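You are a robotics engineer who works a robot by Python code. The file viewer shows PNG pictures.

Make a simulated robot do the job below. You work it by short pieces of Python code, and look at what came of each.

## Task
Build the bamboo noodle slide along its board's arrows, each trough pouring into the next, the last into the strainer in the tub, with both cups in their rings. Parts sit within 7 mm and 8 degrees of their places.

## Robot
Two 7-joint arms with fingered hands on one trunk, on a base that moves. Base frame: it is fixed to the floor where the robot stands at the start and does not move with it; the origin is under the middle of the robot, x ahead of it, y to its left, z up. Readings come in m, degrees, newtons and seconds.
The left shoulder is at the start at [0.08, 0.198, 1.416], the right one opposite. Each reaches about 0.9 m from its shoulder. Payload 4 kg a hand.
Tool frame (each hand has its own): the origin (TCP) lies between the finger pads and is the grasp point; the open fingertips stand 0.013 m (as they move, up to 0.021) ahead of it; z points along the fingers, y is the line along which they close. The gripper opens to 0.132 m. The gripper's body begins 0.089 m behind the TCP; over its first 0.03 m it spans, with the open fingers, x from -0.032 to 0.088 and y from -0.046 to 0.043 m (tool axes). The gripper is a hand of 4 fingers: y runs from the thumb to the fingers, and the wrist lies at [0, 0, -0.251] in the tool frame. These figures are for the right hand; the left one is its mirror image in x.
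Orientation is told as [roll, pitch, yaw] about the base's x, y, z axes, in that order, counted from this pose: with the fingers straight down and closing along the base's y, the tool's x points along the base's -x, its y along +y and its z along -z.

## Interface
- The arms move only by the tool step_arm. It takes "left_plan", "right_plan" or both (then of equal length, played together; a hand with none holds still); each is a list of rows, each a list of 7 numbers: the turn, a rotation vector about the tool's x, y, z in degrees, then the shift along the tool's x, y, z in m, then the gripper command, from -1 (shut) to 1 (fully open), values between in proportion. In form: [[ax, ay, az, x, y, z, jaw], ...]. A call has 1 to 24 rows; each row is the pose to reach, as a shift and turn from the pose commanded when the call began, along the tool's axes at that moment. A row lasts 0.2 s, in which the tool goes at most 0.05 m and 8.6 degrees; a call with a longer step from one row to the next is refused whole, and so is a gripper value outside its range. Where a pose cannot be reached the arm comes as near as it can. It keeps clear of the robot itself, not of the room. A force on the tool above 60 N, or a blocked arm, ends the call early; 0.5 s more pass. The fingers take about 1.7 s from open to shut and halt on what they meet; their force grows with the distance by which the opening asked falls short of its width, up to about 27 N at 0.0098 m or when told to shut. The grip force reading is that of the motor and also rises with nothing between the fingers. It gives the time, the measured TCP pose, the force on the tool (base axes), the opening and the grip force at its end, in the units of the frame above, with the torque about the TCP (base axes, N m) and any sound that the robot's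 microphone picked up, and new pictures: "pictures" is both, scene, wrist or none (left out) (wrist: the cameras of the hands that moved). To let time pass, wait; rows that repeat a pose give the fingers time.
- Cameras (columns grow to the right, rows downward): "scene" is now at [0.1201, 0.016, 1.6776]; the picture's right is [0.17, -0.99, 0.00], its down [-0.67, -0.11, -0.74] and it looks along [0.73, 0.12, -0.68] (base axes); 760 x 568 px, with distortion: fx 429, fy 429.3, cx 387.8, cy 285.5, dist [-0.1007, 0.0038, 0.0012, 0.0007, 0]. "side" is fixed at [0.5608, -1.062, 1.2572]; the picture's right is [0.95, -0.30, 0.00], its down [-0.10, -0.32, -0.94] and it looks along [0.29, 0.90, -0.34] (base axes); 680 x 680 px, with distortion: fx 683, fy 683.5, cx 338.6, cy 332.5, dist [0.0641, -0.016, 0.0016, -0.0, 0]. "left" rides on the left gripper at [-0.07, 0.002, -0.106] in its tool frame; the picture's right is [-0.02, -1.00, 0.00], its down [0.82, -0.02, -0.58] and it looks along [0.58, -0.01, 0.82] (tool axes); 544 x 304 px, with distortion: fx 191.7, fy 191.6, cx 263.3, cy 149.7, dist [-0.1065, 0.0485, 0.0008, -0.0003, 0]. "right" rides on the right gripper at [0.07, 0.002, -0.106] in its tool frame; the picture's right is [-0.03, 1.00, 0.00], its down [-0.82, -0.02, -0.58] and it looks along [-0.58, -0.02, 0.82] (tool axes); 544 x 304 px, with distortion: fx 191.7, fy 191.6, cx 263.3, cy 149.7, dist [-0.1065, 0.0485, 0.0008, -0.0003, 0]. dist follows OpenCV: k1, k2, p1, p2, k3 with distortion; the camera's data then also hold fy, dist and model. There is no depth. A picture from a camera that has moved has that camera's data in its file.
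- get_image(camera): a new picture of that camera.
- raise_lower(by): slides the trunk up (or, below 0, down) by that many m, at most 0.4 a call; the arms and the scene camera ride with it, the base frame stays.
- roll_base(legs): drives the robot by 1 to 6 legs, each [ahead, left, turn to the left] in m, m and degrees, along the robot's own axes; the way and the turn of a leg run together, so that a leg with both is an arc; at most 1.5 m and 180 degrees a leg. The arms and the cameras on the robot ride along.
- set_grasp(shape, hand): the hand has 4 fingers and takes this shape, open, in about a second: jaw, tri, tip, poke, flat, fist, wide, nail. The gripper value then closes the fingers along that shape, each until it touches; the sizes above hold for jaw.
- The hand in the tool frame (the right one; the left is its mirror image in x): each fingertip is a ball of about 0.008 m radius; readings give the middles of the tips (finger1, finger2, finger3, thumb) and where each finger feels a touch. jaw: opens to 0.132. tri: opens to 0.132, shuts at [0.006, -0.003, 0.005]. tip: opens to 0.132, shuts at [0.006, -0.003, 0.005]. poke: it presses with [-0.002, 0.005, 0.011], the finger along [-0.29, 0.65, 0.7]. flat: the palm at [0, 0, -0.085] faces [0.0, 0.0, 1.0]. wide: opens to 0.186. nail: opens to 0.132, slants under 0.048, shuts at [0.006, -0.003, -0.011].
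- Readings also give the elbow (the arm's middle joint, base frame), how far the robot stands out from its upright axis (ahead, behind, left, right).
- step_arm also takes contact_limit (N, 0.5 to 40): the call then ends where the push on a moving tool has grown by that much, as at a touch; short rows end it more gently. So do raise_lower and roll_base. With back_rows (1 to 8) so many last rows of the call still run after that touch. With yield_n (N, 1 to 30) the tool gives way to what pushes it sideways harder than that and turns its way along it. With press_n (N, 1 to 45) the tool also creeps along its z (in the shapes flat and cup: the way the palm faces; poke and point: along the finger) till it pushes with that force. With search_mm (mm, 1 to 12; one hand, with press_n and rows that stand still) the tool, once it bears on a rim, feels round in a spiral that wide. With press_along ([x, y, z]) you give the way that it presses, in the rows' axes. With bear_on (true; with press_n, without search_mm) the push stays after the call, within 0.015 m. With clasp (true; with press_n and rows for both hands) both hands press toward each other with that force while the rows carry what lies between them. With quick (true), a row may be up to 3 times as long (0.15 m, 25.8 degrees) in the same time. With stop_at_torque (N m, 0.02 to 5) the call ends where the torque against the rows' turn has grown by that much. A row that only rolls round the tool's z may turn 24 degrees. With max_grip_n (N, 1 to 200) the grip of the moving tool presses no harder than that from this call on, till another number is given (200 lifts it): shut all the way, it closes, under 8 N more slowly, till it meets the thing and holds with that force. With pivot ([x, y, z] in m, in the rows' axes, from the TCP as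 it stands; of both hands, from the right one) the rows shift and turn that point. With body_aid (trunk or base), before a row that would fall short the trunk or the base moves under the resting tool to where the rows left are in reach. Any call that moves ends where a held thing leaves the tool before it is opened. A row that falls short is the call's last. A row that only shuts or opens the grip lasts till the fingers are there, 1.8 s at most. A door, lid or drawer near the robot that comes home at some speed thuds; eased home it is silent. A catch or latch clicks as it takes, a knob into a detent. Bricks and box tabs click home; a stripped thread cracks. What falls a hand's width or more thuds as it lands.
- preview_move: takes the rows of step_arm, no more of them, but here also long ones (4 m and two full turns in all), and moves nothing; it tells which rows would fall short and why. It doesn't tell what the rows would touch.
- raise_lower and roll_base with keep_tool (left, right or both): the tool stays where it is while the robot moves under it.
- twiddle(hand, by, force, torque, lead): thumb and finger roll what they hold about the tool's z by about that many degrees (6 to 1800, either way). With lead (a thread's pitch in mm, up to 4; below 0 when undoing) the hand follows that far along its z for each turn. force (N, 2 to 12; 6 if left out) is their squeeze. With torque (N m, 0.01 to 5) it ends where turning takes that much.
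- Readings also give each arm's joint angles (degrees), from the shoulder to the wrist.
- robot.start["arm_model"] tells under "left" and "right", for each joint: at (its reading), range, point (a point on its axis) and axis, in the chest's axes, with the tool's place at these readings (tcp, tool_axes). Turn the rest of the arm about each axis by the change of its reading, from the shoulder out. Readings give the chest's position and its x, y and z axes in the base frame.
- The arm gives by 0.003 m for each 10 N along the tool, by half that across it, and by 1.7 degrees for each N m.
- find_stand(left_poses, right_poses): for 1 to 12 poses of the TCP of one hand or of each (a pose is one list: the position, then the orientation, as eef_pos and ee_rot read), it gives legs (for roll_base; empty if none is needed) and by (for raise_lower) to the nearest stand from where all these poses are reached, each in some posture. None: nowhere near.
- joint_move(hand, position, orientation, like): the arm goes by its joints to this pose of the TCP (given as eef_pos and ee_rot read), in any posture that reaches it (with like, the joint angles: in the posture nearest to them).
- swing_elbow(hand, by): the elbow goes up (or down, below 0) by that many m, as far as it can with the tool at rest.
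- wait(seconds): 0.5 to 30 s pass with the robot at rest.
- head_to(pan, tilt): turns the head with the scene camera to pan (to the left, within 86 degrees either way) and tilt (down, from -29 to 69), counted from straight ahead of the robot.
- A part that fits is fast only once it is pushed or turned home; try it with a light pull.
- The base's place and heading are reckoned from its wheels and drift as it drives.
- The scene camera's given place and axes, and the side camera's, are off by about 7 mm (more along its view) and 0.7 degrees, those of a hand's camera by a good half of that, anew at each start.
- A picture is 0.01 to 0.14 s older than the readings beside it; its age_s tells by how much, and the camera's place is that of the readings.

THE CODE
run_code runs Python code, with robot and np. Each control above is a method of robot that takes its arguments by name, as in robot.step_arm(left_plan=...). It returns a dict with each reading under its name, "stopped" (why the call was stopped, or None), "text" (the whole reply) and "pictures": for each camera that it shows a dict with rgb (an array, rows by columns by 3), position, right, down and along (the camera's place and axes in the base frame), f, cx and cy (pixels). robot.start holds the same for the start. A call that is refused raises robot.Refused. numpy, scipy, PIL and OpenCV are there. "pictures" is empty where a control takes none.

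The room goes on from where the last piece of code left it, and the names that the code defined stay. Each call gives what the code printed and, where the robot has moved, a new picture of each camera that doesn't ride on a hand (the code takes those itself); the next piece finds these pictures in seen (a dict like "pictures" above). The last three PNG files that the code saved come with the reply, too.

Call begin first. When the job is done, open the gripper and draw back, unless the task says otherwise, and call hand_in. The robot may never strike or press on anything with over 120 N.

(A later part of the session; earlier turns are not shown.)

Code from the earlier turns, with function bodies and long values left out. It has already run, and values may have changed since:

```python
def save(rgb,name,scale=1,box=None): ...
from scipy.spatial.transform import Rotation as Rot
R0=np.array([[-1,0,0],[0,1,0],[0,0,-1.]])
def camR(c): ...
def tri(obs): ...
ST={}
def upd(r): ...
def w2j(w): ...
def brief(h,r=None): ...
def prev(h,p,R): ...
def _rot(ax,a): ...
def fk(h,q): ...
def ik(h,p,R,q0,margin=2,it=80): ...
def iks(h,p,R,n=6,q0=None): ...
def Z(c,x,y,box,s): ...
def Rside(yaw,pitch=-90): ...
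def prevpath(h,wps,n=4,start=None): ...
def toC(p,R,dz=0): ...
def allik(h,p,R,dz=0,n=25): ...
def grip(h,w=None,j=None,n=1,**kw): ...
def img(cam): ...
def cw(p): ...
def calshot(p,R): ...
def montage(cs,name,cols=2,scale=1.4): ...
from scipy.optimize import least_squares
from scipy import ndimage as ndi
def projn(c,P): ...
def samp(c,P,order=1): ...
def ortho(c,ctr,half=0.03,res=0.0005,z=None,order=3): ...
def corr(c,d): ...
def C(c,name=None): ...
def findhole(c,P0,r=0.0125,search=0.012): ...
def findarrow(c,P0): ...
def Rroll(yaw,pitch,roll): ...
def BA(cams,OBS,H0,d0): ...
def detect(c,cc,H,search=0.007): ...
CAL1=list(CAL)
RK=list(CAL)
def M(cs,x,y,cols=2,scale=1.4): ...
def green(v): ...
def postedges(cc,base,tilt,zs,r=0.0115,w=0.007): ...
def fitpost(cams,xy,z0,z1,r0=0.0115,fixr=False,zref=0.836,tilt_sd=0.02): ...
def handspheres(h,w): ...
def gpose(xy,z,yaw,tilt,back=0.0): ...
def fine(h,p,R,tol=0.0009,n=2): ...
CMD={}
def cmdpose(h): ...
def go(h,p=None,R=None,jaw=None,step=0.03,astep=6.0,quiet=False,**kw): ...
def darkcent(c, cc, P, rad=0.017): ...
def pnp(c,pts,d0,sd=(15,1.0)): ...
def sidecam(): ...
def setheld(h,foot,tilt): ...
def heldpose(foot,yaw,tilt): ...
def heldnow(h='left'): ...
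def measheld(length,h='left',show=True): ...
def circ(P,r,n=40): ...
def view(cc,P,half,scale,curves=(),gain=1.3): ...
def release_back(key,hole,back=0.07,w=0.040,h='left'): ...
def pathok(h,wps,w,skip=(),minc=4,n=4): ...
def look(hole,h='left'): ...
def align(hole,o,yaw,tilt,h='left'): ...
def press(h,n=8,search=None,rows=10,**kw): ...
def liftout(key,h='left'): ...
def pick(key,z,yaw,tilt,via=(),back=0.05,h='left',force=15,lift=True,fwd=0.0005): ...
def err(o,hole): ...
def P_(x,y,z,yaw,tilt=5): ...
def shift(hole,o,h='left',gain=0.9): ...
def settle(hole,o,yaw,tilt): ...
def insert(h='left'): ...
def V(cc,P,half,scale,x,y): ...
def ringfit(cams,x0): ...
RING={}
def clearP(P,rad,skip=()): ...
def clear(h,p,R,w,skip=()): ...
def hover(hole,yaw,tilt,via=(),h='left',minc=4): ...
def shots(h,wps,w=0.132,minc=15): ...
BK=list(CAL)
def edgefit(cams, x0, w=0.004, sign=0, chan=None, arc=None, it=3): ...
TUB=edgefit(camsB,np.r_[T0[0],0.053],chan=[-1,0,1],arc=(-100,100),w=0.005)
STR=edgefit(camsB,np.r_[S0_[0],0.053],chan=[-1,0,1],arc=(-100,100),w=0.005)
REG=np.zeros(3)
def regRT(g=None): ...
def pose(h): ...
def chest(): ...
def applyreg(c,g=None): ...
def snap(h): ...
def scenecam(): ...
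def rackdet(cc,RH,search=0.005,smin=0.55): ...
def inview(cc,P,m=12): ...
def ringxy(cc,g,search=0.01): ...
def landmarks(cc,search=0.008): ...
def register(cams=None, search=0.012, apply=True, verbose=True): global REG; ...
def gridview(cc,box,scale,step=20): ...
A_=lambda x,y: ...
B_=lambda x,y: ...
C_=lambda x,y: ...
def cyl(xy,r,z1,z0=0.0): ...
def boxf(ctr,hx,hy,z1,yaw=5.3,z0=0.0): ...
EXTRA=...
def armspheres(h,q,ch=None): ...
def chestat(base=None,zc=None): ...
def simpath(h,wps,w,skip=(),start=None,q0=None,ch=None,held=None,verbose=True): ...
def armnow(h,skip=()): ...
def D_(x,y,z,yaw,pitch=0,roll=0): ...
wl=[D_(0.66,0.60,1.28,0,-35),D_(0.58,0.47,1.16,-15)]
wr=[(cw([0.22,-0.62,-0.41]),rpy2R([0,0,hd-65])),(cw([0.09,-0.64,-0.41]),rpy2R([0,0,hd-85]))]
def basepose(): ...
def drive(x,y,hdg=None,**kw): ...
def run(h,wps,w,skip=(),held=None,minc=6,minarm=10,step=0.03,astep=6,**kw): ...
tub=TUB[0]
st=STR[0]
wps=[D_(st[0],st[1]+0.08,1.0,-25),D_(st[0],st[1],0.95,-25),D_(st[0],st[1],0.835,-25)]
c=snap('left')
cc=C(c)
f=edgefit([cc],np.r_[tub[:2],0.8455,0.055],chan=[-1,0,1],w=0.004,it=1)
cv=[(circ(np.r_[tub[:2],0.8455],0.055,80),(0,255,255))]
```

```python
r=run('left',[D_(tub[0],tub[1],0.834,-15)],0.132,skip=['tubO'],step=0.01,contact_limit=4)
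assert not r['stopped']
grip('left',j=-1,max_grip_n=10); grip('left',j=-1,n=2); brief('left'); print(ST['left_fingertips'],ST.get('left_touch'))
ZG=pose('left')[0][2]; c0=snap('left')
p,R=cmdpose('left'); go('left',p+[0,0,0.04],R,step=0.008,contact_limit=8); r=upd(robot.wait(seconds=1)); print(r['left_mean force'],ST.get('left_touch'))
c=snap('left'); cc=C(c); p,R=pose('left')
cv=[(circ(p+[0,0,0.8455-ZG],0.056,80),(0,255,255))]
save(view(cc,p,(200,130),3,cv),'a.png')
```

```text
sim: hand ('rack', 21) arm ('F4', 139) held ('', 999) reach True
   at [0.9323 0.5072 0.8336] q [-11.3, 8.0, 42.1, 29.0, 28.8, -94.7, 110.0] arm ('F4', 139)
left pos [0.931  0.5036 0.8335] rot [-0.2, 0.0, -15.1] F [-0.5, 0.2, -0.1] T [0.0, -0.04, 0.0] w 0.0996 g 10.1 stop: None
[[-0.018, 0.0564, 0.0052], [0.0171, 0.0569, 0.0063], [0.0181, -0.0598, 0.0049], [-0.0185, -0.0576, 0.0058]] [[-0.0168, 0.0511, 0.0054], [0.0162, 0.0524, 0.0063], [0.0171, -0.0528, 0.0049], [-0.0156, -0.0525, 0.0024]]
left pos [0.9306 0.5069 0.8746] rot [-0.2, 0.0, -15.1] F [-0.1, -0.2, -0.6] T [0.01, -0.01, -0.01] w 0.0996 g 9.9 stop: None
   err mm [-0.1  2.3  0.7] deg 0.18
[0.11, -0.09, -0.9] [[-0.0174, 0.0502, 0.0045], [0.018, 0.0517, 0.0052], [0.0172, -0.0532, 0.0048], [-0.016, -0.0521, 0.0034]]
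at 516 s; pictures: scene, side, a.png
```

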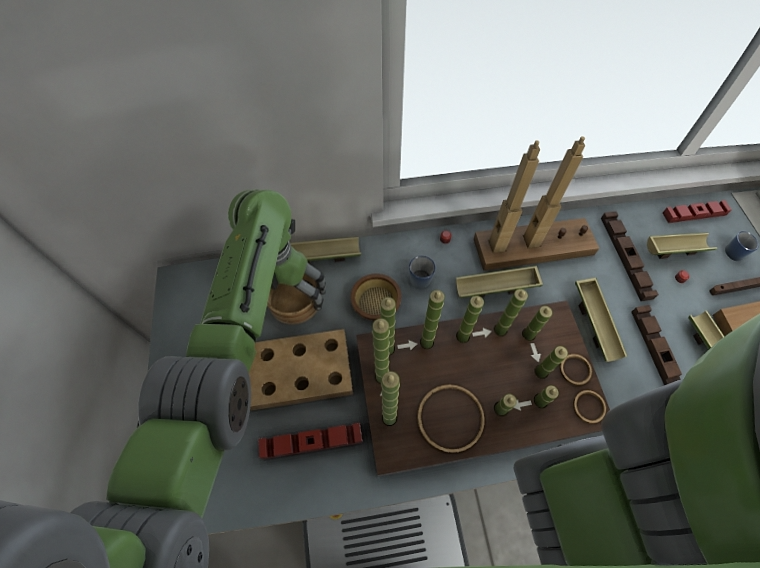

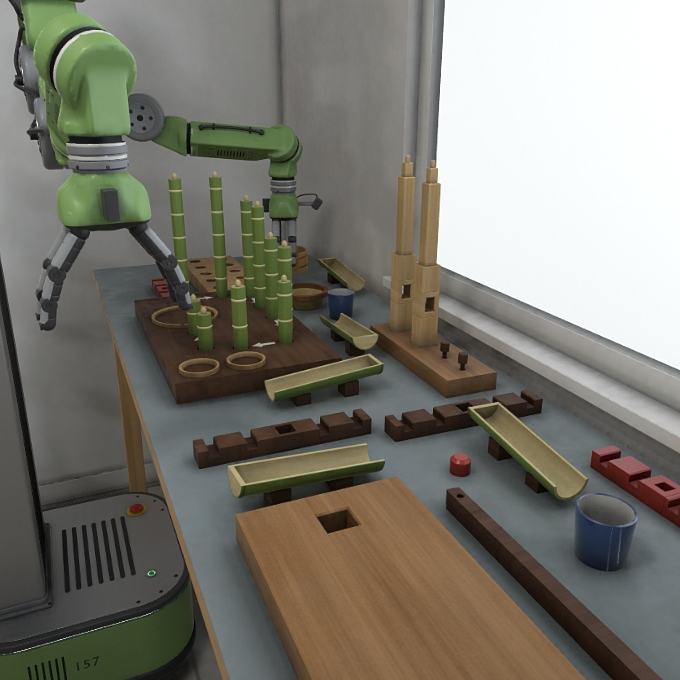

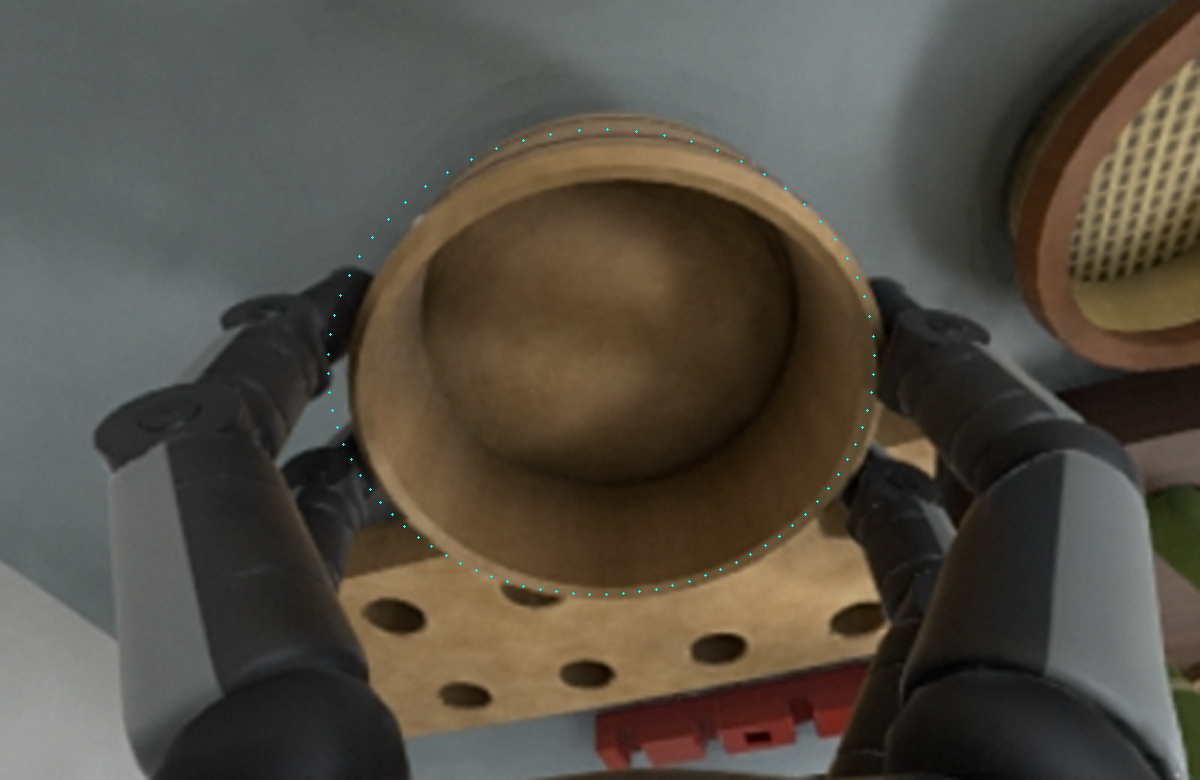

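```python
def mount(cs):
    ps=[];rs=[]
    for c in cs:
        p,R=c['tool']; ps.append(R.T@(c['position']-p)); rs.append(R.T@Rot.from_matrix(camR(c)).as_matrix())
    print('sd',np.std(ps,0)); return np.mean(ps,0),Rot.from_matrix(np.array(rs)).mean().as_matrix()
MOUNT={'left':mount(CAL1+RK+BK)}; print(MOUNT)
def toolcam(c,p=np.zeros(3),R=np.eye(3)):
    # the corrected camera of picture c, placed for a tool at (p,R)
    mp,mR=MOUNT[c['hand']]; e=dict(c); e['position']=p+R@mp; e['right'],e['down'],e['along']=(R@mR).T; return C(e)
def circfit(cc,x0,w=0.005,chan=None,arc=(0,360),free_r=True,it=3):
    x=np.array(x0,float)
    for k in range(it):
        d=x[:2]-cc['position'][:2]; th=np.arctan2(d[1],d[0])+np.radians(np.linspace(*arc,90)); rs=np.arange(-w,w,0.0002)+x[3]
        Q=x[:3]+np.stack([np.outer(np.cos(th),rs),np.outer(np.sin(th),rs),np.zeros((len(th),len(rs)))],-1)
        g=ndi.gaussian_filter1d(samp(cc,Q),2,axis=1,order=1); dv=np.linalg.norm(g,axis=-1) if chan is None else np.clip(g@np.array(chan,float),0,None)
        j=dv.argmax(1); ok=(j>1)&(j<len(rs)-2)&(dv.max(1)>0.6); P=Q[np.arange(len(th)),j][ok]
        f=least_squares(lambda a:np.r_[(np.linalg.norm(P[:,:2]-a[:2],axis=1)-a[2])*1000,(a[2]-x0[3])*(0 if free_r else 1e5)],x[[0,1,3]],loss='cauchy',f_scale=0.5,x_scale=0.001); x[[0,1,3]]=f.x
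    return x,int(ok.sum()),round(float(np.median(np.abs(f.fun))),2)
tc=toolcam(c,np.zeros(3),R0)   # tool at the origin, yaw 0
f=circfit(tc,[0,0,0.012,0.056],chan=[-1,0,1],arc=(-125,125)); print(f)
INH=R0.T@f[0][:3]; print('rim centre in tool',INH)
save(view(tc,np.zeros(3),(200,130),3,[(circ(f[0][:3],f[0][3],80),(0,255,255))]),'a.png')
def ringspheres(r,zs,n=16,rad=0.004): return np.array([[(r-rad)*np.cos(t),(r-rad)*np.sin(t),z,rad] for z in zs for t in np.linspace(0,2*np.pi,n,endpoint=False)])
heldtub=ringspheres(0.056,[-0.008,0.01,0.03]); EXTRA.pop('tubO')
run('left',[D_(0.94,0.51,1.02,-30),D_(0.985,0.52,1.165,-85)],0.1,held=heldtub)
ch=chestat([0.15,0.05,5]); p,R=pose('left'); dxy=np.r_[np.array([0.15,0.05])-basepose()[:2],0]; g=RING['tub']
simpath('left',[D_(0.70,0.20,1.10,-85),D_(g[0],g[1],1.0,-85),D_(g[0],g[1],0.87,-85)],0.125,start=(p+dxy,R),ch=ch,held=heldtub); print(p+dxy)
```

```text
sd [0.0008 0.0009 0.0007]
{'left': (array([-0.0701,  0.0018, -0.1067]), array([[-0.0255,  0.816 ,  0.5775],
       [-0.9997, -0.0207, -0.0149],
       [-0.0001, -0.5777,  0.8163]]))}
(array([-0.0034, -0.0027,  0.012 ,  0.0556]), 55, 0.34)
rim centre in tool [ 0.0034 -0.0027 -0.012 ]
  sim: hand ('rack', 57) arm ('wall', 95) held ('rack', 33) reach True
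   at [0.9853 0.5203 1.1648] q [-9.4, 22.4, 73.8, 18.6, 64.4, -153.0, 73.8] arm ('wall', 95)
    -> [0.7 0.2 1.1] q [ -11    8   73   30   60 -147   71] ok
    -> [0.665 0.216 1.   ] q [ -10   -4   64   46   50 -134   60] ok
    -> [0.665 0.216 0.87 ] q [ -10    3   42   45   35 -109   45] ok
  sim: hand ('ringtub', 18) arm ('B5', 61) held ('board', 0) reach True
[0.7321 0.2116 1.1648]
at 520 s; pictures: scene, side, a.png
```

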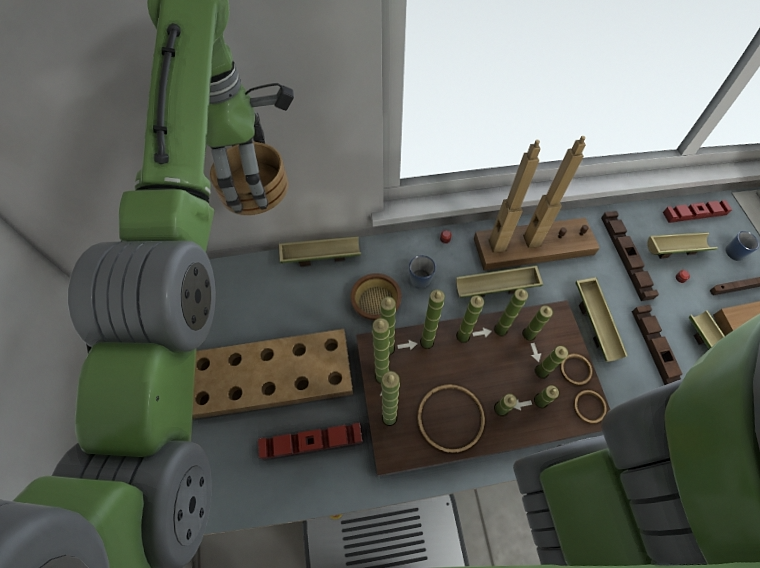

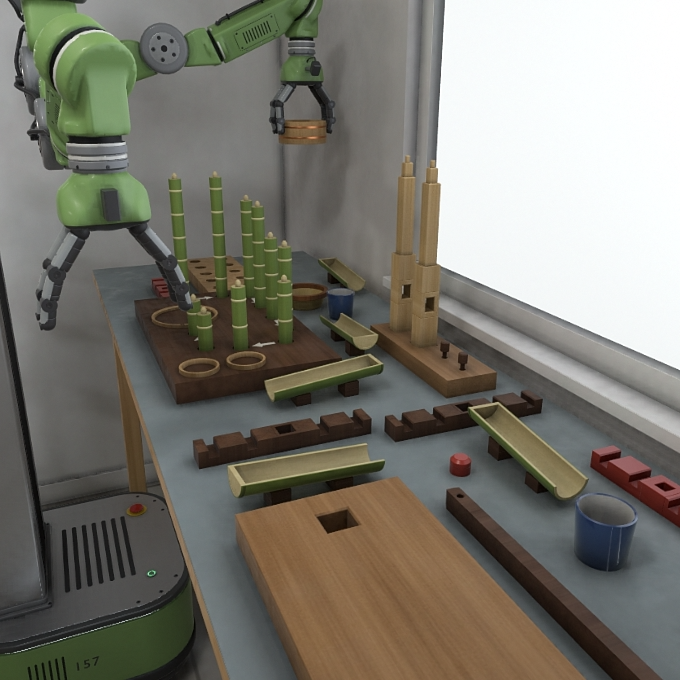

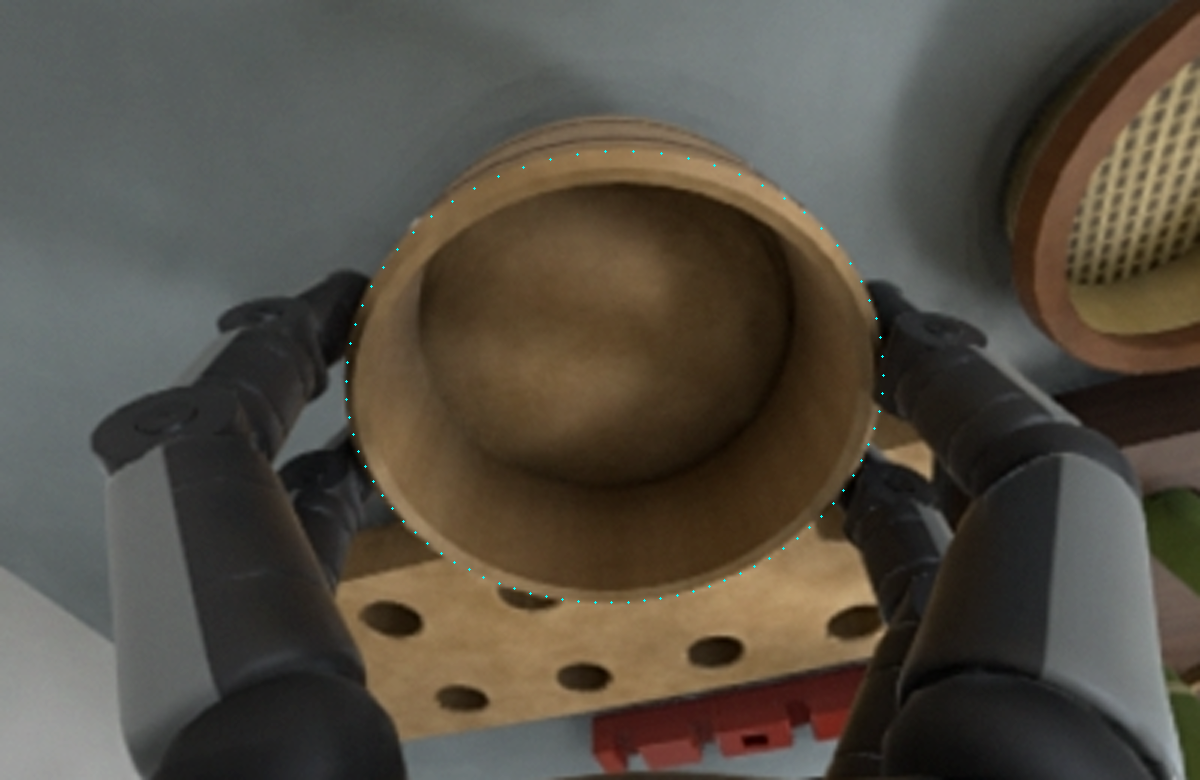

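```python
drive(0.15,0.05)
upd(robot.head_to(pan=12,tilt=58)); register(); brief('left')
g=RING['tub']; Rt=D_(0,0,0,-85)[1]; off=Rt@np.r_[INH[:2]*0.8,0]
tgt=np.r_[g[:2],ZG+0.036]-off
run('left',[D_(0.70,0.20,1.10,-85),D_(tgt[0],tgt[1],1.0,-85),D_(tgt[0],tgt[1],tgt[2]+0.012,-85)],0.1,held=heldtub,minc=3)
c=snap('left'); p,R=cmdpose('left'); cc=toolcam(c,p,R); sd=sidecam()
bot=p+R@INH+[0,0,-0.0455]
cv=[(circ(g[:3],g[3],80),(0,255,255)),(circ(bot,0.055,80),(255,0,0))]
save(view(cc,p,(200,130),3,cv),'a.png'); save(view(sd,g[:3],(55,35),10,cv),'b.png'); s=C(scenecam()); save(view(s,g[:3],(55,45),9,cv),'c.png')
```

```text
base [0.1467 0.0449 4.6023] chest z 1.423 stop: None
register ['r0', 'r5', 'a1', 'a2', 'a4', 'tub', 'c1', 'c2'] shift mm [-1.2  2.2] deg 0.18 rms px 0.26
left pos [0.7273 0.2067 1.1648] rot [0.1, 0.1, -85.3] F [-0.8, 0.4, -0.5] T [-0.02, 0.01, -0.01] w 0.0999 g 10.4 stop: None
  sim: hand ('ringtub', 27) arm ('B5', 68) held ('ringtub', 6) reach True
   at [0.6657 0.2132 0.881 ] q [-10.0, 0.3, 50.1, 39.0, 34.8, -108.6, 45.0] arm ('B5', 70)
at 528 s; pictures: scene, side, a.png, b.png, c.png
```

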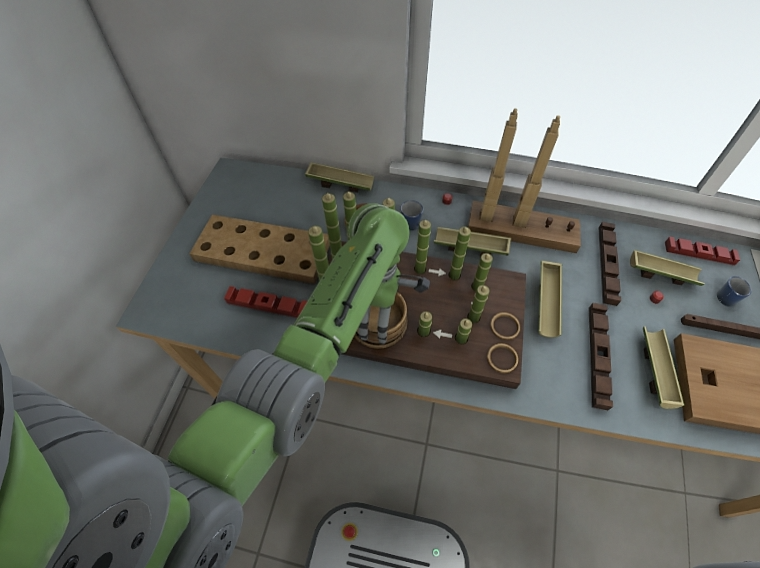

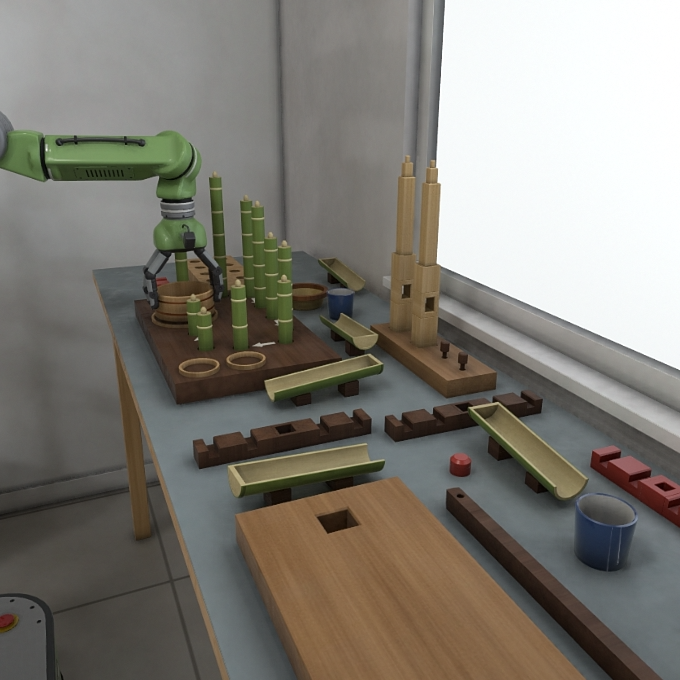

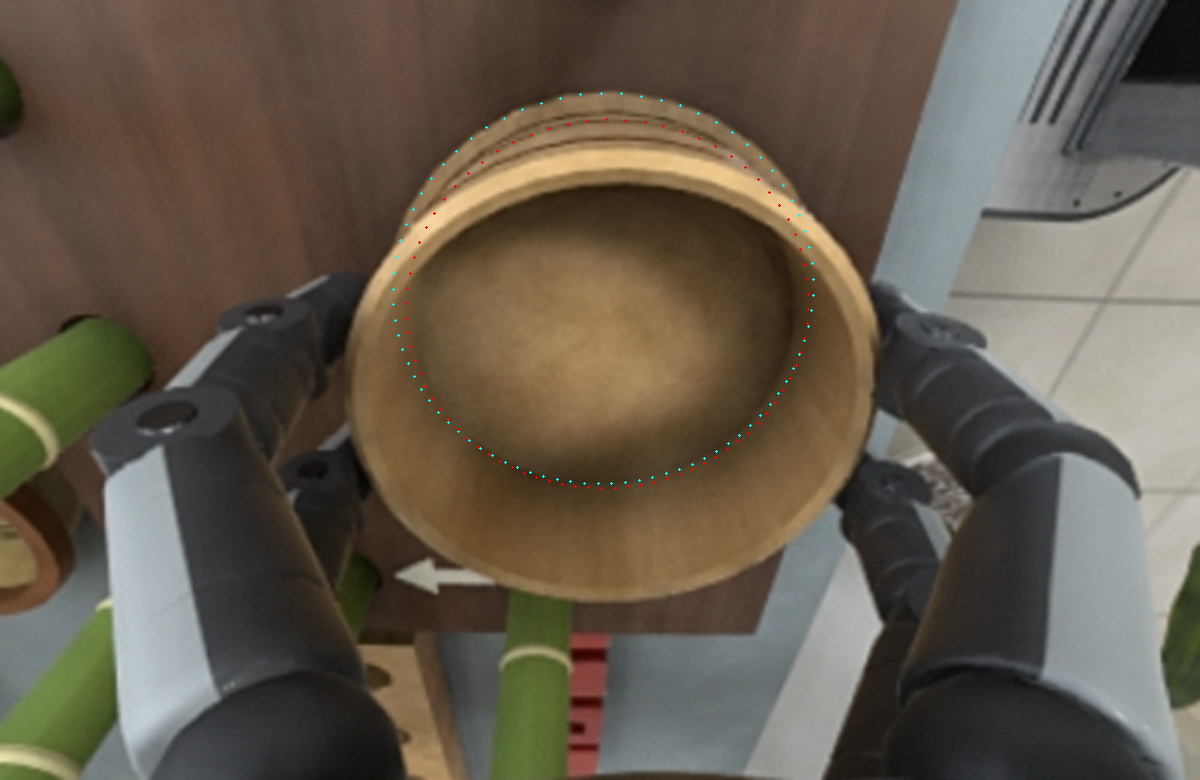

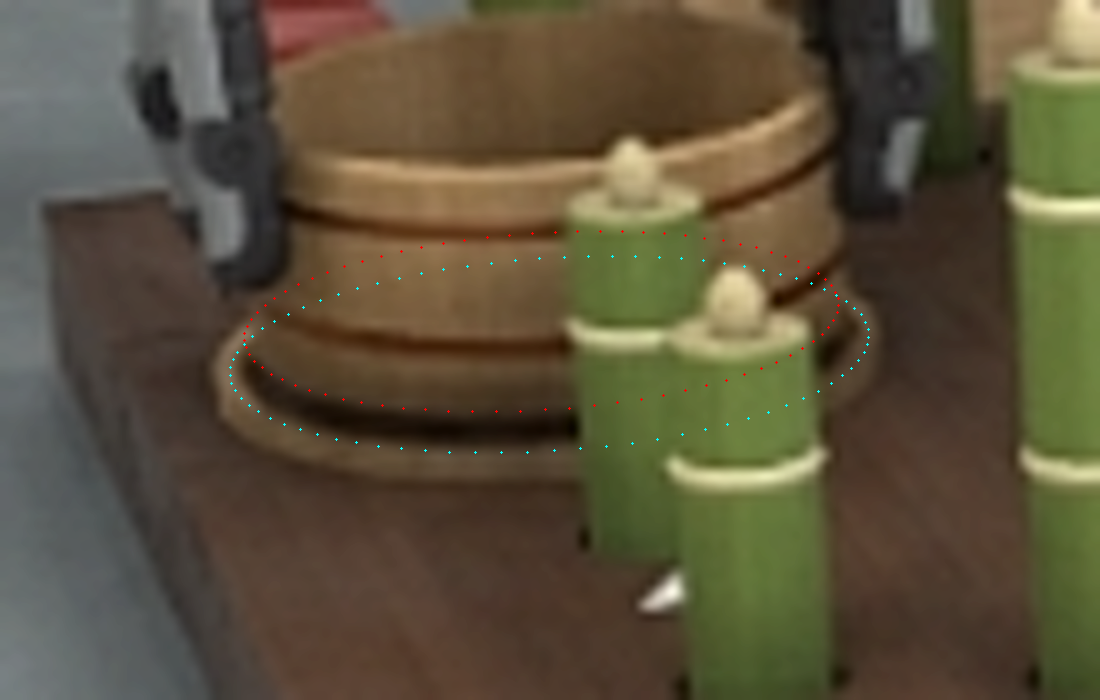

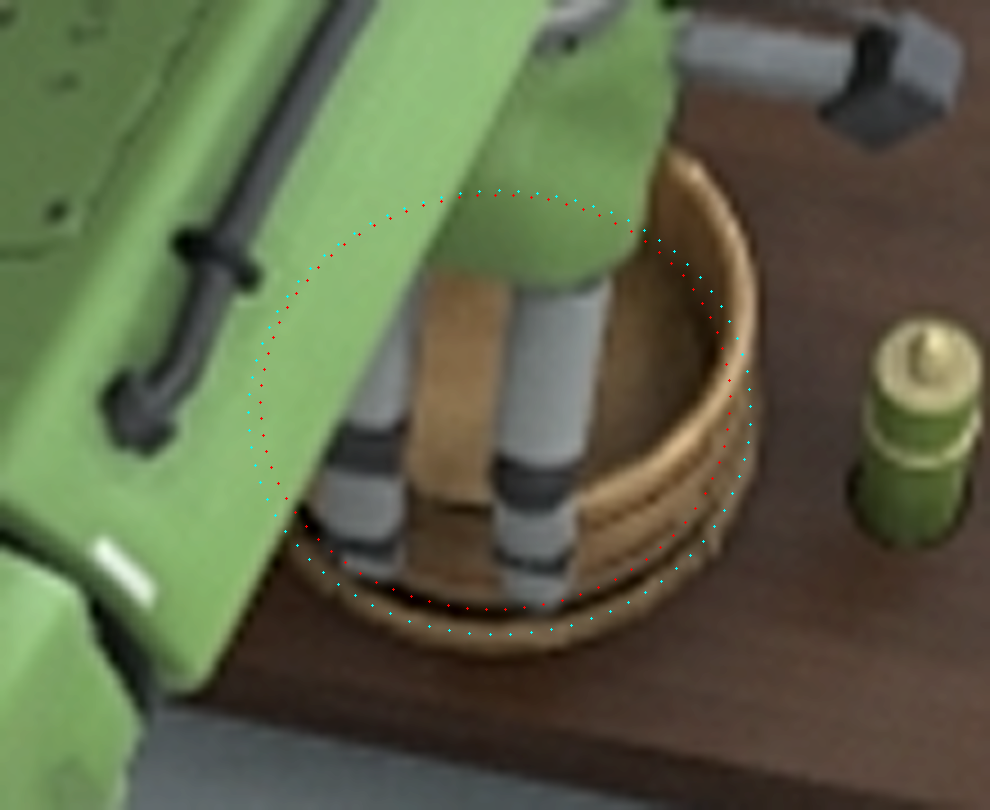

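```python
p,R=cmdpose('left'); p=p+[0.0005,0.0015,0]; go('left',p,R,quiet=True)
r=go('left',np.r_[p[:2],ZG+0.036-0.008],R,step=0.002,contact_limit=4)
print('above seat mm',(pose('left')[0][2]-ZG-0.036)*1000)
c=snap('left'); p,R=cmdpose('left'); cc=toolcam(c,p,R); sd=sidecam()
save(view(cc,p,(200,130),3),'a.png'); save(view(sd,g[:3],(55,35),10),'b.png'); s=C(scenecam()); save(view(s,g[:3],(55,45),9),'c.png')
```

```text
left pos [0.6646 0.2103 0.8705] rot [-0.2, 0.2, -85.8] F [-0.2, 0.0, -0.4] T [-0.02, 0.04, -0.04] w 0.0998 g 9.7 stop: stopped in row 8 (left hand): the force on the tool changed by as much as was asked; the commanded pose now lies on the row's line, as far along as the tool got
   err mm [-0.6 -0.3  9. ] deg 0.45
above seat mm 1.0000000000000355
at 531 s; pictures: scene, side, a.png, b.png, c.png
```

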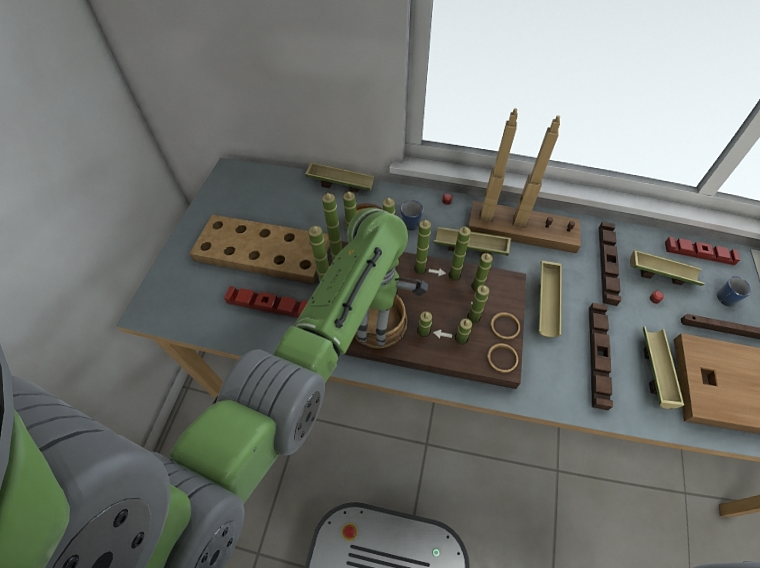

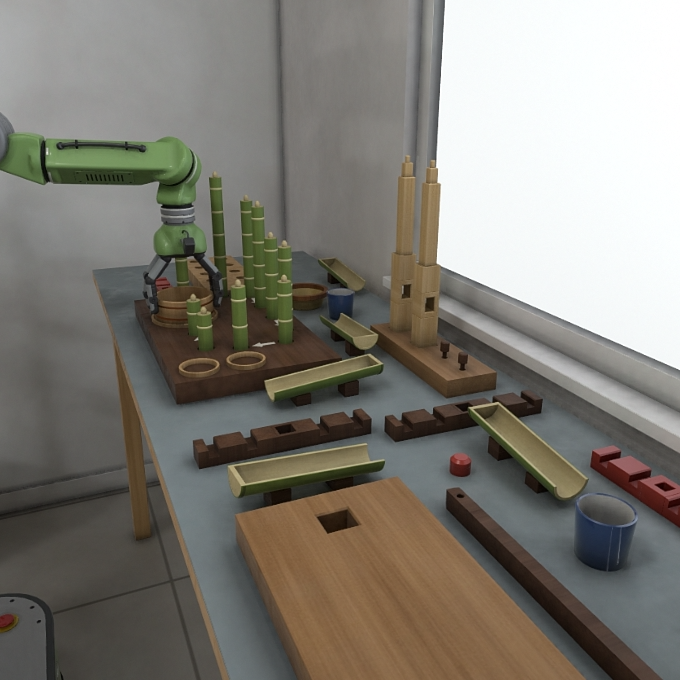

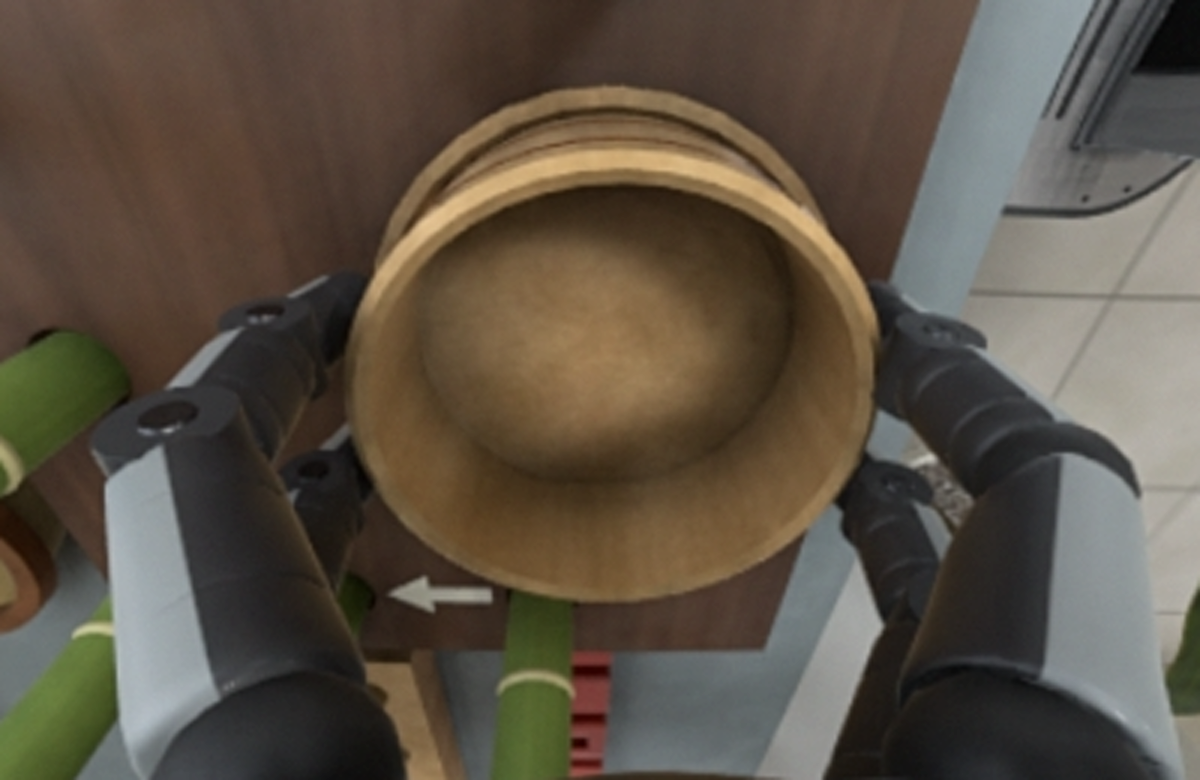

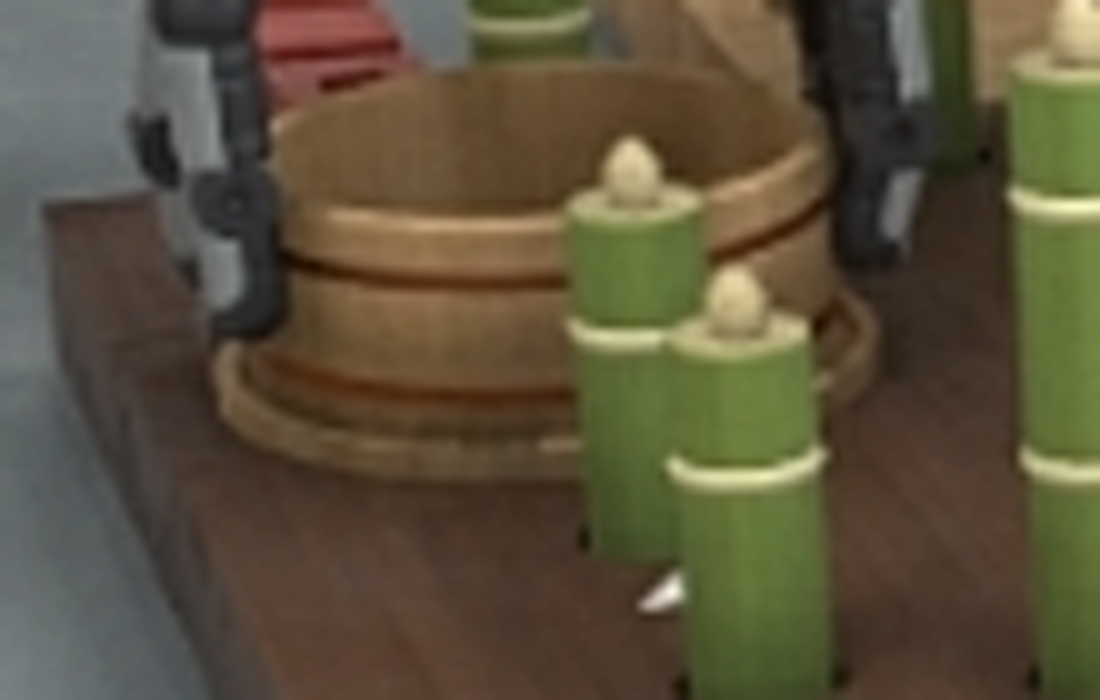

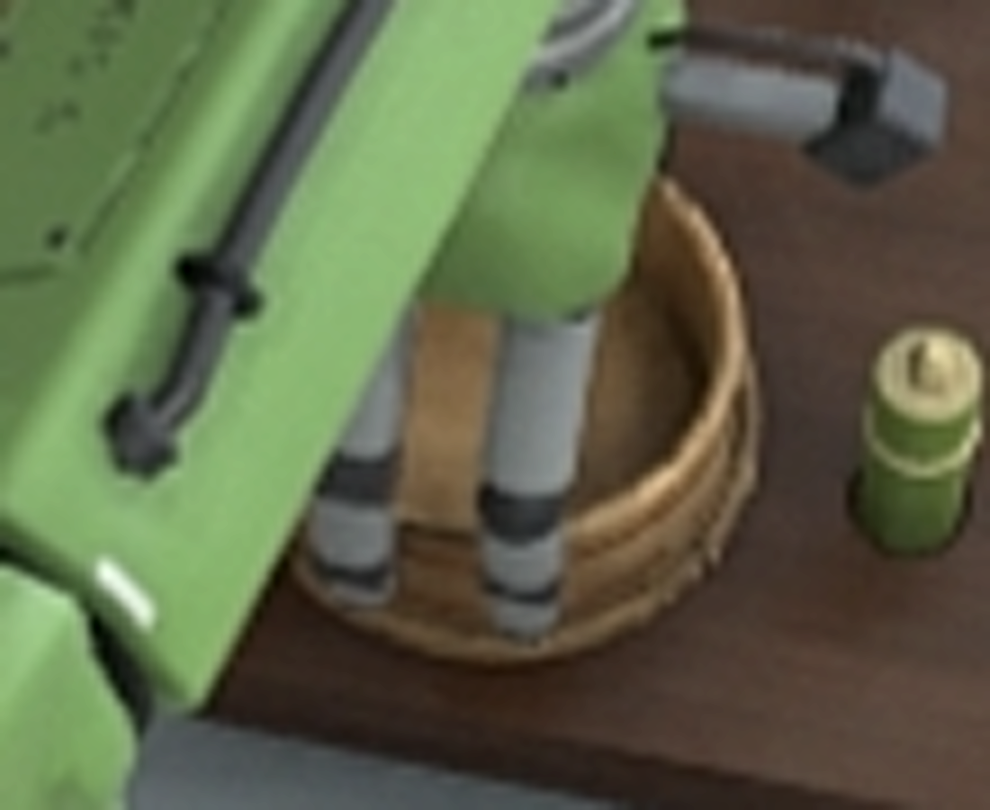

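```python
def cmdpose(h):
    p,R=pose(h)
    if h in CMD:
        pc,Rc=CMD[h]
        if np.linalg.norm(pc-p)<0.006 and np.degrees(Rot.from_matrix(Rc.T@R).magnitude())<1.5: return pc,Rc
    return p,R
grip('left',j=1); grip('left',j=1,n=2)
p,R=cmdpose('left'); go('left',p+[0,0,0.07],R,step=0.01,contact_limit=4,quiet=True)
c=snap('left'); cc=C(c); f=circfit(cc,np.r_[g[:2],0.8815,0.0556],chan=[-1,-1,-0.3],arc=(-110,110),w=0.004); print(f,g)
save(view(cc,g[:3]+[0,0,0.03],(120,100),4,[(circ(f[0][:3],f[0][3],80),(0,255,255)),(circ(g[:3],g[3],80),(255,0,0))]),'a.png')
EXTRA['tubN']=cyl(g,0.056,0.882)
run('left',[D_(0.667,0.21,1.0,-85),D_(0.70,0.20,1.10,-85),D_(0.73,0.21,1.165,-85)],0.132)
drive(0.40,0.36); upd(robot.head_to(pan=-10,tilt=62)); register()
run('left',[D_(0.96,0.45,1.10,-60),D_(st[0],st[1]+0.06,1.0,-25),D_(st[0],st[1],0.90,-25)],0.132,skip=['strO'])
c=snap('left'); p,R=cmdpose('left'); cc=toolcam(c,p,R)
f=circfit(cc,np.r_[st[:2],0.835,0.0545],chan=[-1,0,1],arc=(-125,125),w=0.004); print(f,st)
save(view(cc,st[:3],(130,100),4,[(circ(f[0][:3],f[0][3],80),(0,255,255))]),'b.png')
```

```text
(array([0.6638, 0.2174, 0.8815, 0.0557]), 90, 0.2) [0.6647 0.2158 0.8414 0.0592]
  sim: hand ('B3', 41) arm ('B5', 110) held ('', 999) reach True
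   at [0.7291 0.2119 1.1648] q [-9.4, 23.3, 77.3, 12.6, 60.9, -148.6, 70.3] arm ('B5', 263)
base [0.3954 0.36   4.8837] chest z 1.4181 stop: None
register ['r0', 'r1', 'r2', 'r3', 'r4', 'r5', 'r6', 'r7', 'r8', 'r9', 'a1', 'a2', 'a3', 'a4', 'c1', 'c2'] shift mm [-1.2  2.9] deg 0.18 rms px 0.22
  sim: hand ('B3', 48) arm ('F4', 73) held ('', 999) reach True
   at [0.9326 0.3342 0.9004] q [-31.0, 18.9, 50.6, 13.8, 30.9, -99.8, 121.7] arm ('F4', 69)
(array([0.9309, 0.3375, 0.835 , 0.0542]), 90, 0.19) [0.9326 0.336  0.8348 0.0539]
at 550 s; pictures: scene, side, a.png, b.png
```

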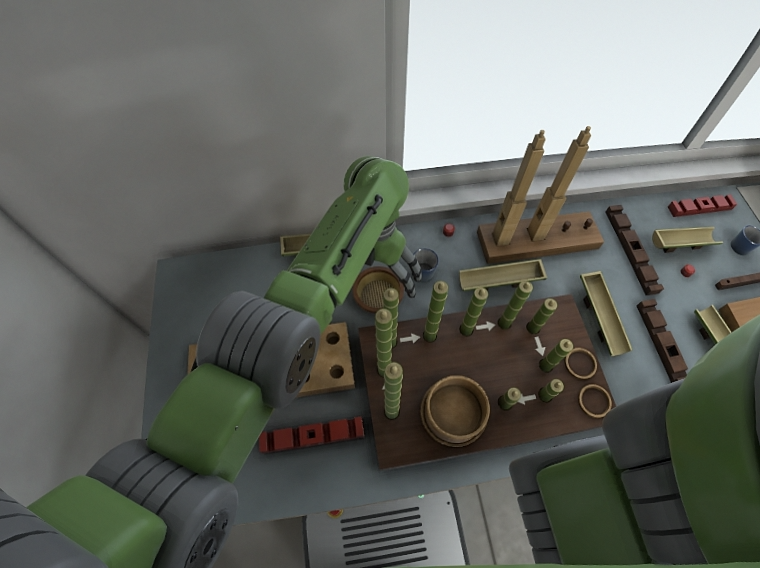

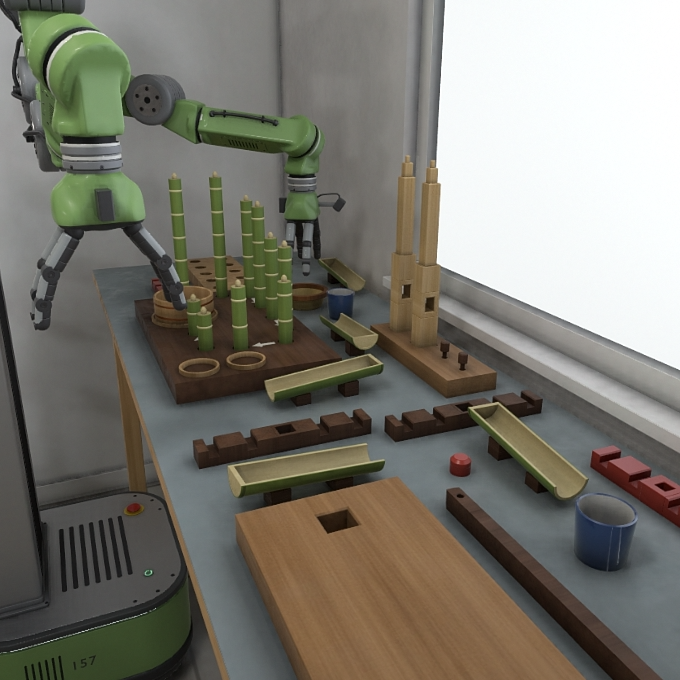

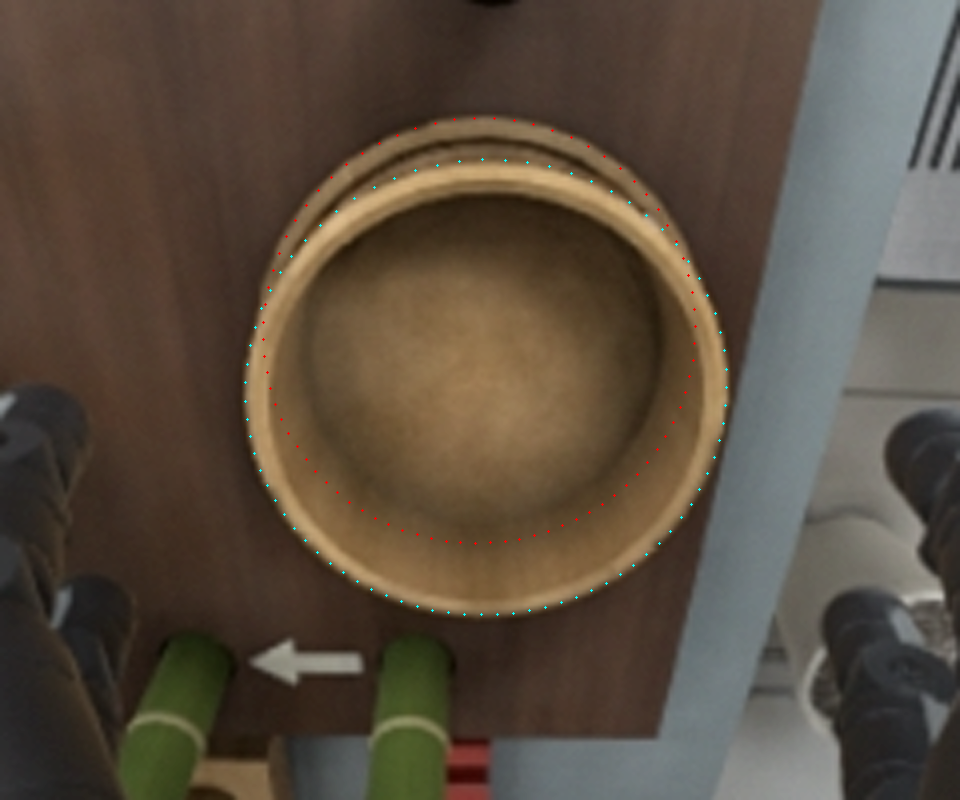

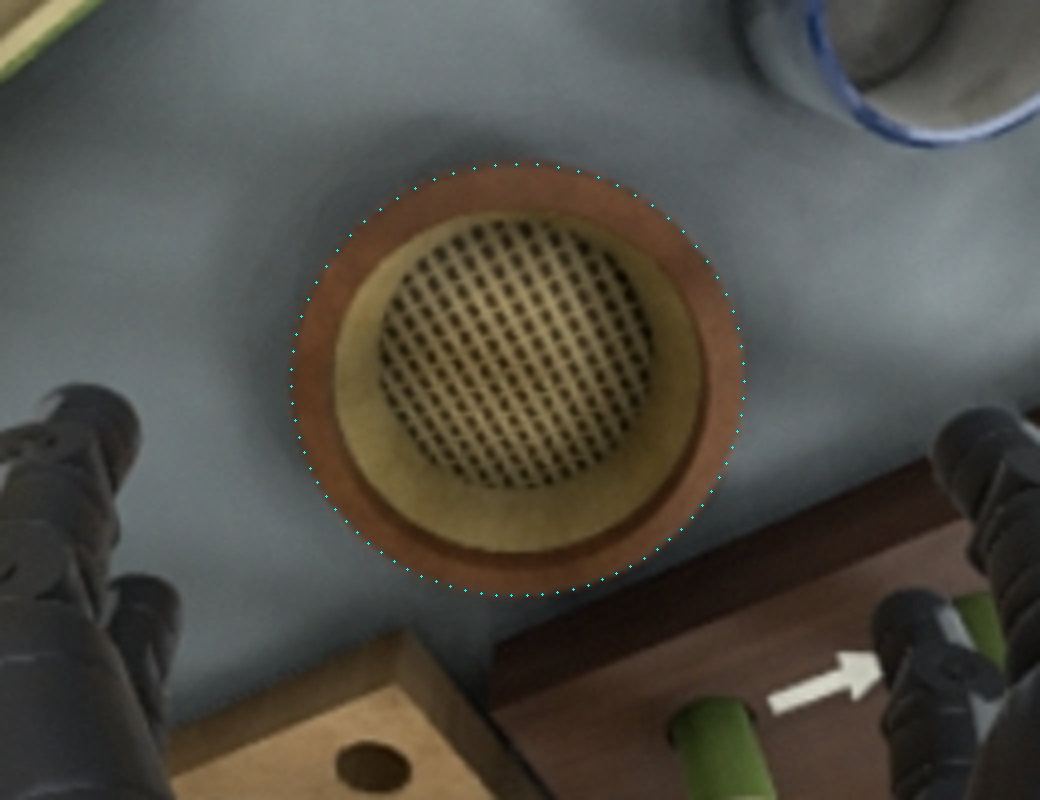

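```python
sx=(f[0][:2]*0.7+st[:2]*0.3)
r=run('left',[D_(sx[0],sx[1],0.8345,-25)],0.132,skip=['strO'],step=0.01,contact_limit=4); assert not r['stopped']
grip('left',j=-1,max_grip_n=8); grip('left',j=-1,n=2); brief('left'); print(ST['left_fingertips'],ST.get('left_touch'))
ZG=pose('left')[0][2]; c0=snap('left')
p,R=cmdpose('left'); go('left',p+[0,0,0.03],R,step=0.006,contact_limit=8); r=upd(robot.wait(seconds=1)); print(r['left_mean force'],ST.get('left_touch'))
c=snap('left'); tc=toolcam(c,np.zeros(3),R0)
for k in (c0,c): f=circfit(toolcam(k,np.zeros(3),R0),[0,0,0.835-ZG,0.0542],chan=[-1,0,1],arc=(-125,125)); print(f)
INH=R0.T@f[0][:3]
save(view(tc,np.zeros(3),(200,130),3,[(circ(f[0][:3],f[0][3],80),(0,255,255))]),'a.png'); save(view(sidecam(),p+[0,0,0.02],(50,35),10),'b.png')
```

```text
sim: hand ('board', 17) arm ('F4', 44) held ('', 999) reach True
   at [0.9314 0.3383 0.8355] q [-30.7, 26.4, 34.5, 12.9, 25.8, -87.5, 116.3] arm ('F4', 44)
left pos [0.9318 0.3283 0.8357] rot [-0.1, -0.3, -25.7] F [-1.5, 0.0, -0.2] T [-0.02, -0.03, 0.0] w 0.0959 g 7.8 stop: None
[[-0.0175, 0.0549, 0.005], [0.0186, 0.0551, 0.0056], [0.0191, -0.0565, 0.0048], [-0.0188, -0.0586, 0.0055]] [[-0.0174, 0.049, 0.0055], [0.0156, 0.0496, 0.0052], [0.0172, -0.0516, 0.0041], [-0.0179, -0.052, 0.0038]]
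left pos [0.9322 0.3264 0.8647] rot [-0.2, -0.3, -25.7] F [-0.3, 0.7, -0.5] T [0.0, -0.01, 0.01] w 0.0959 g 8.0 stop: None
   err mm [ 0.3 -1.1 -0.1] deg 0.28
[-0.16, -0.12, -0.06] [[-0.0172, 0.0495, 0.0051], [0.0161, 0.0501, 0.0061], [0.017, -0.0516, 0.0046], [-0.0179, -0.0516, 0.0037]]
(array([-0.0011, -0.0026, -0.0007,  0.0545]), 89, 0.2)
(array([-0.001 , -0.0026, -0.0007,  0.0546]), 84, 0.2)
at 558 s; pictures: scene, side, a.png, b.png
```

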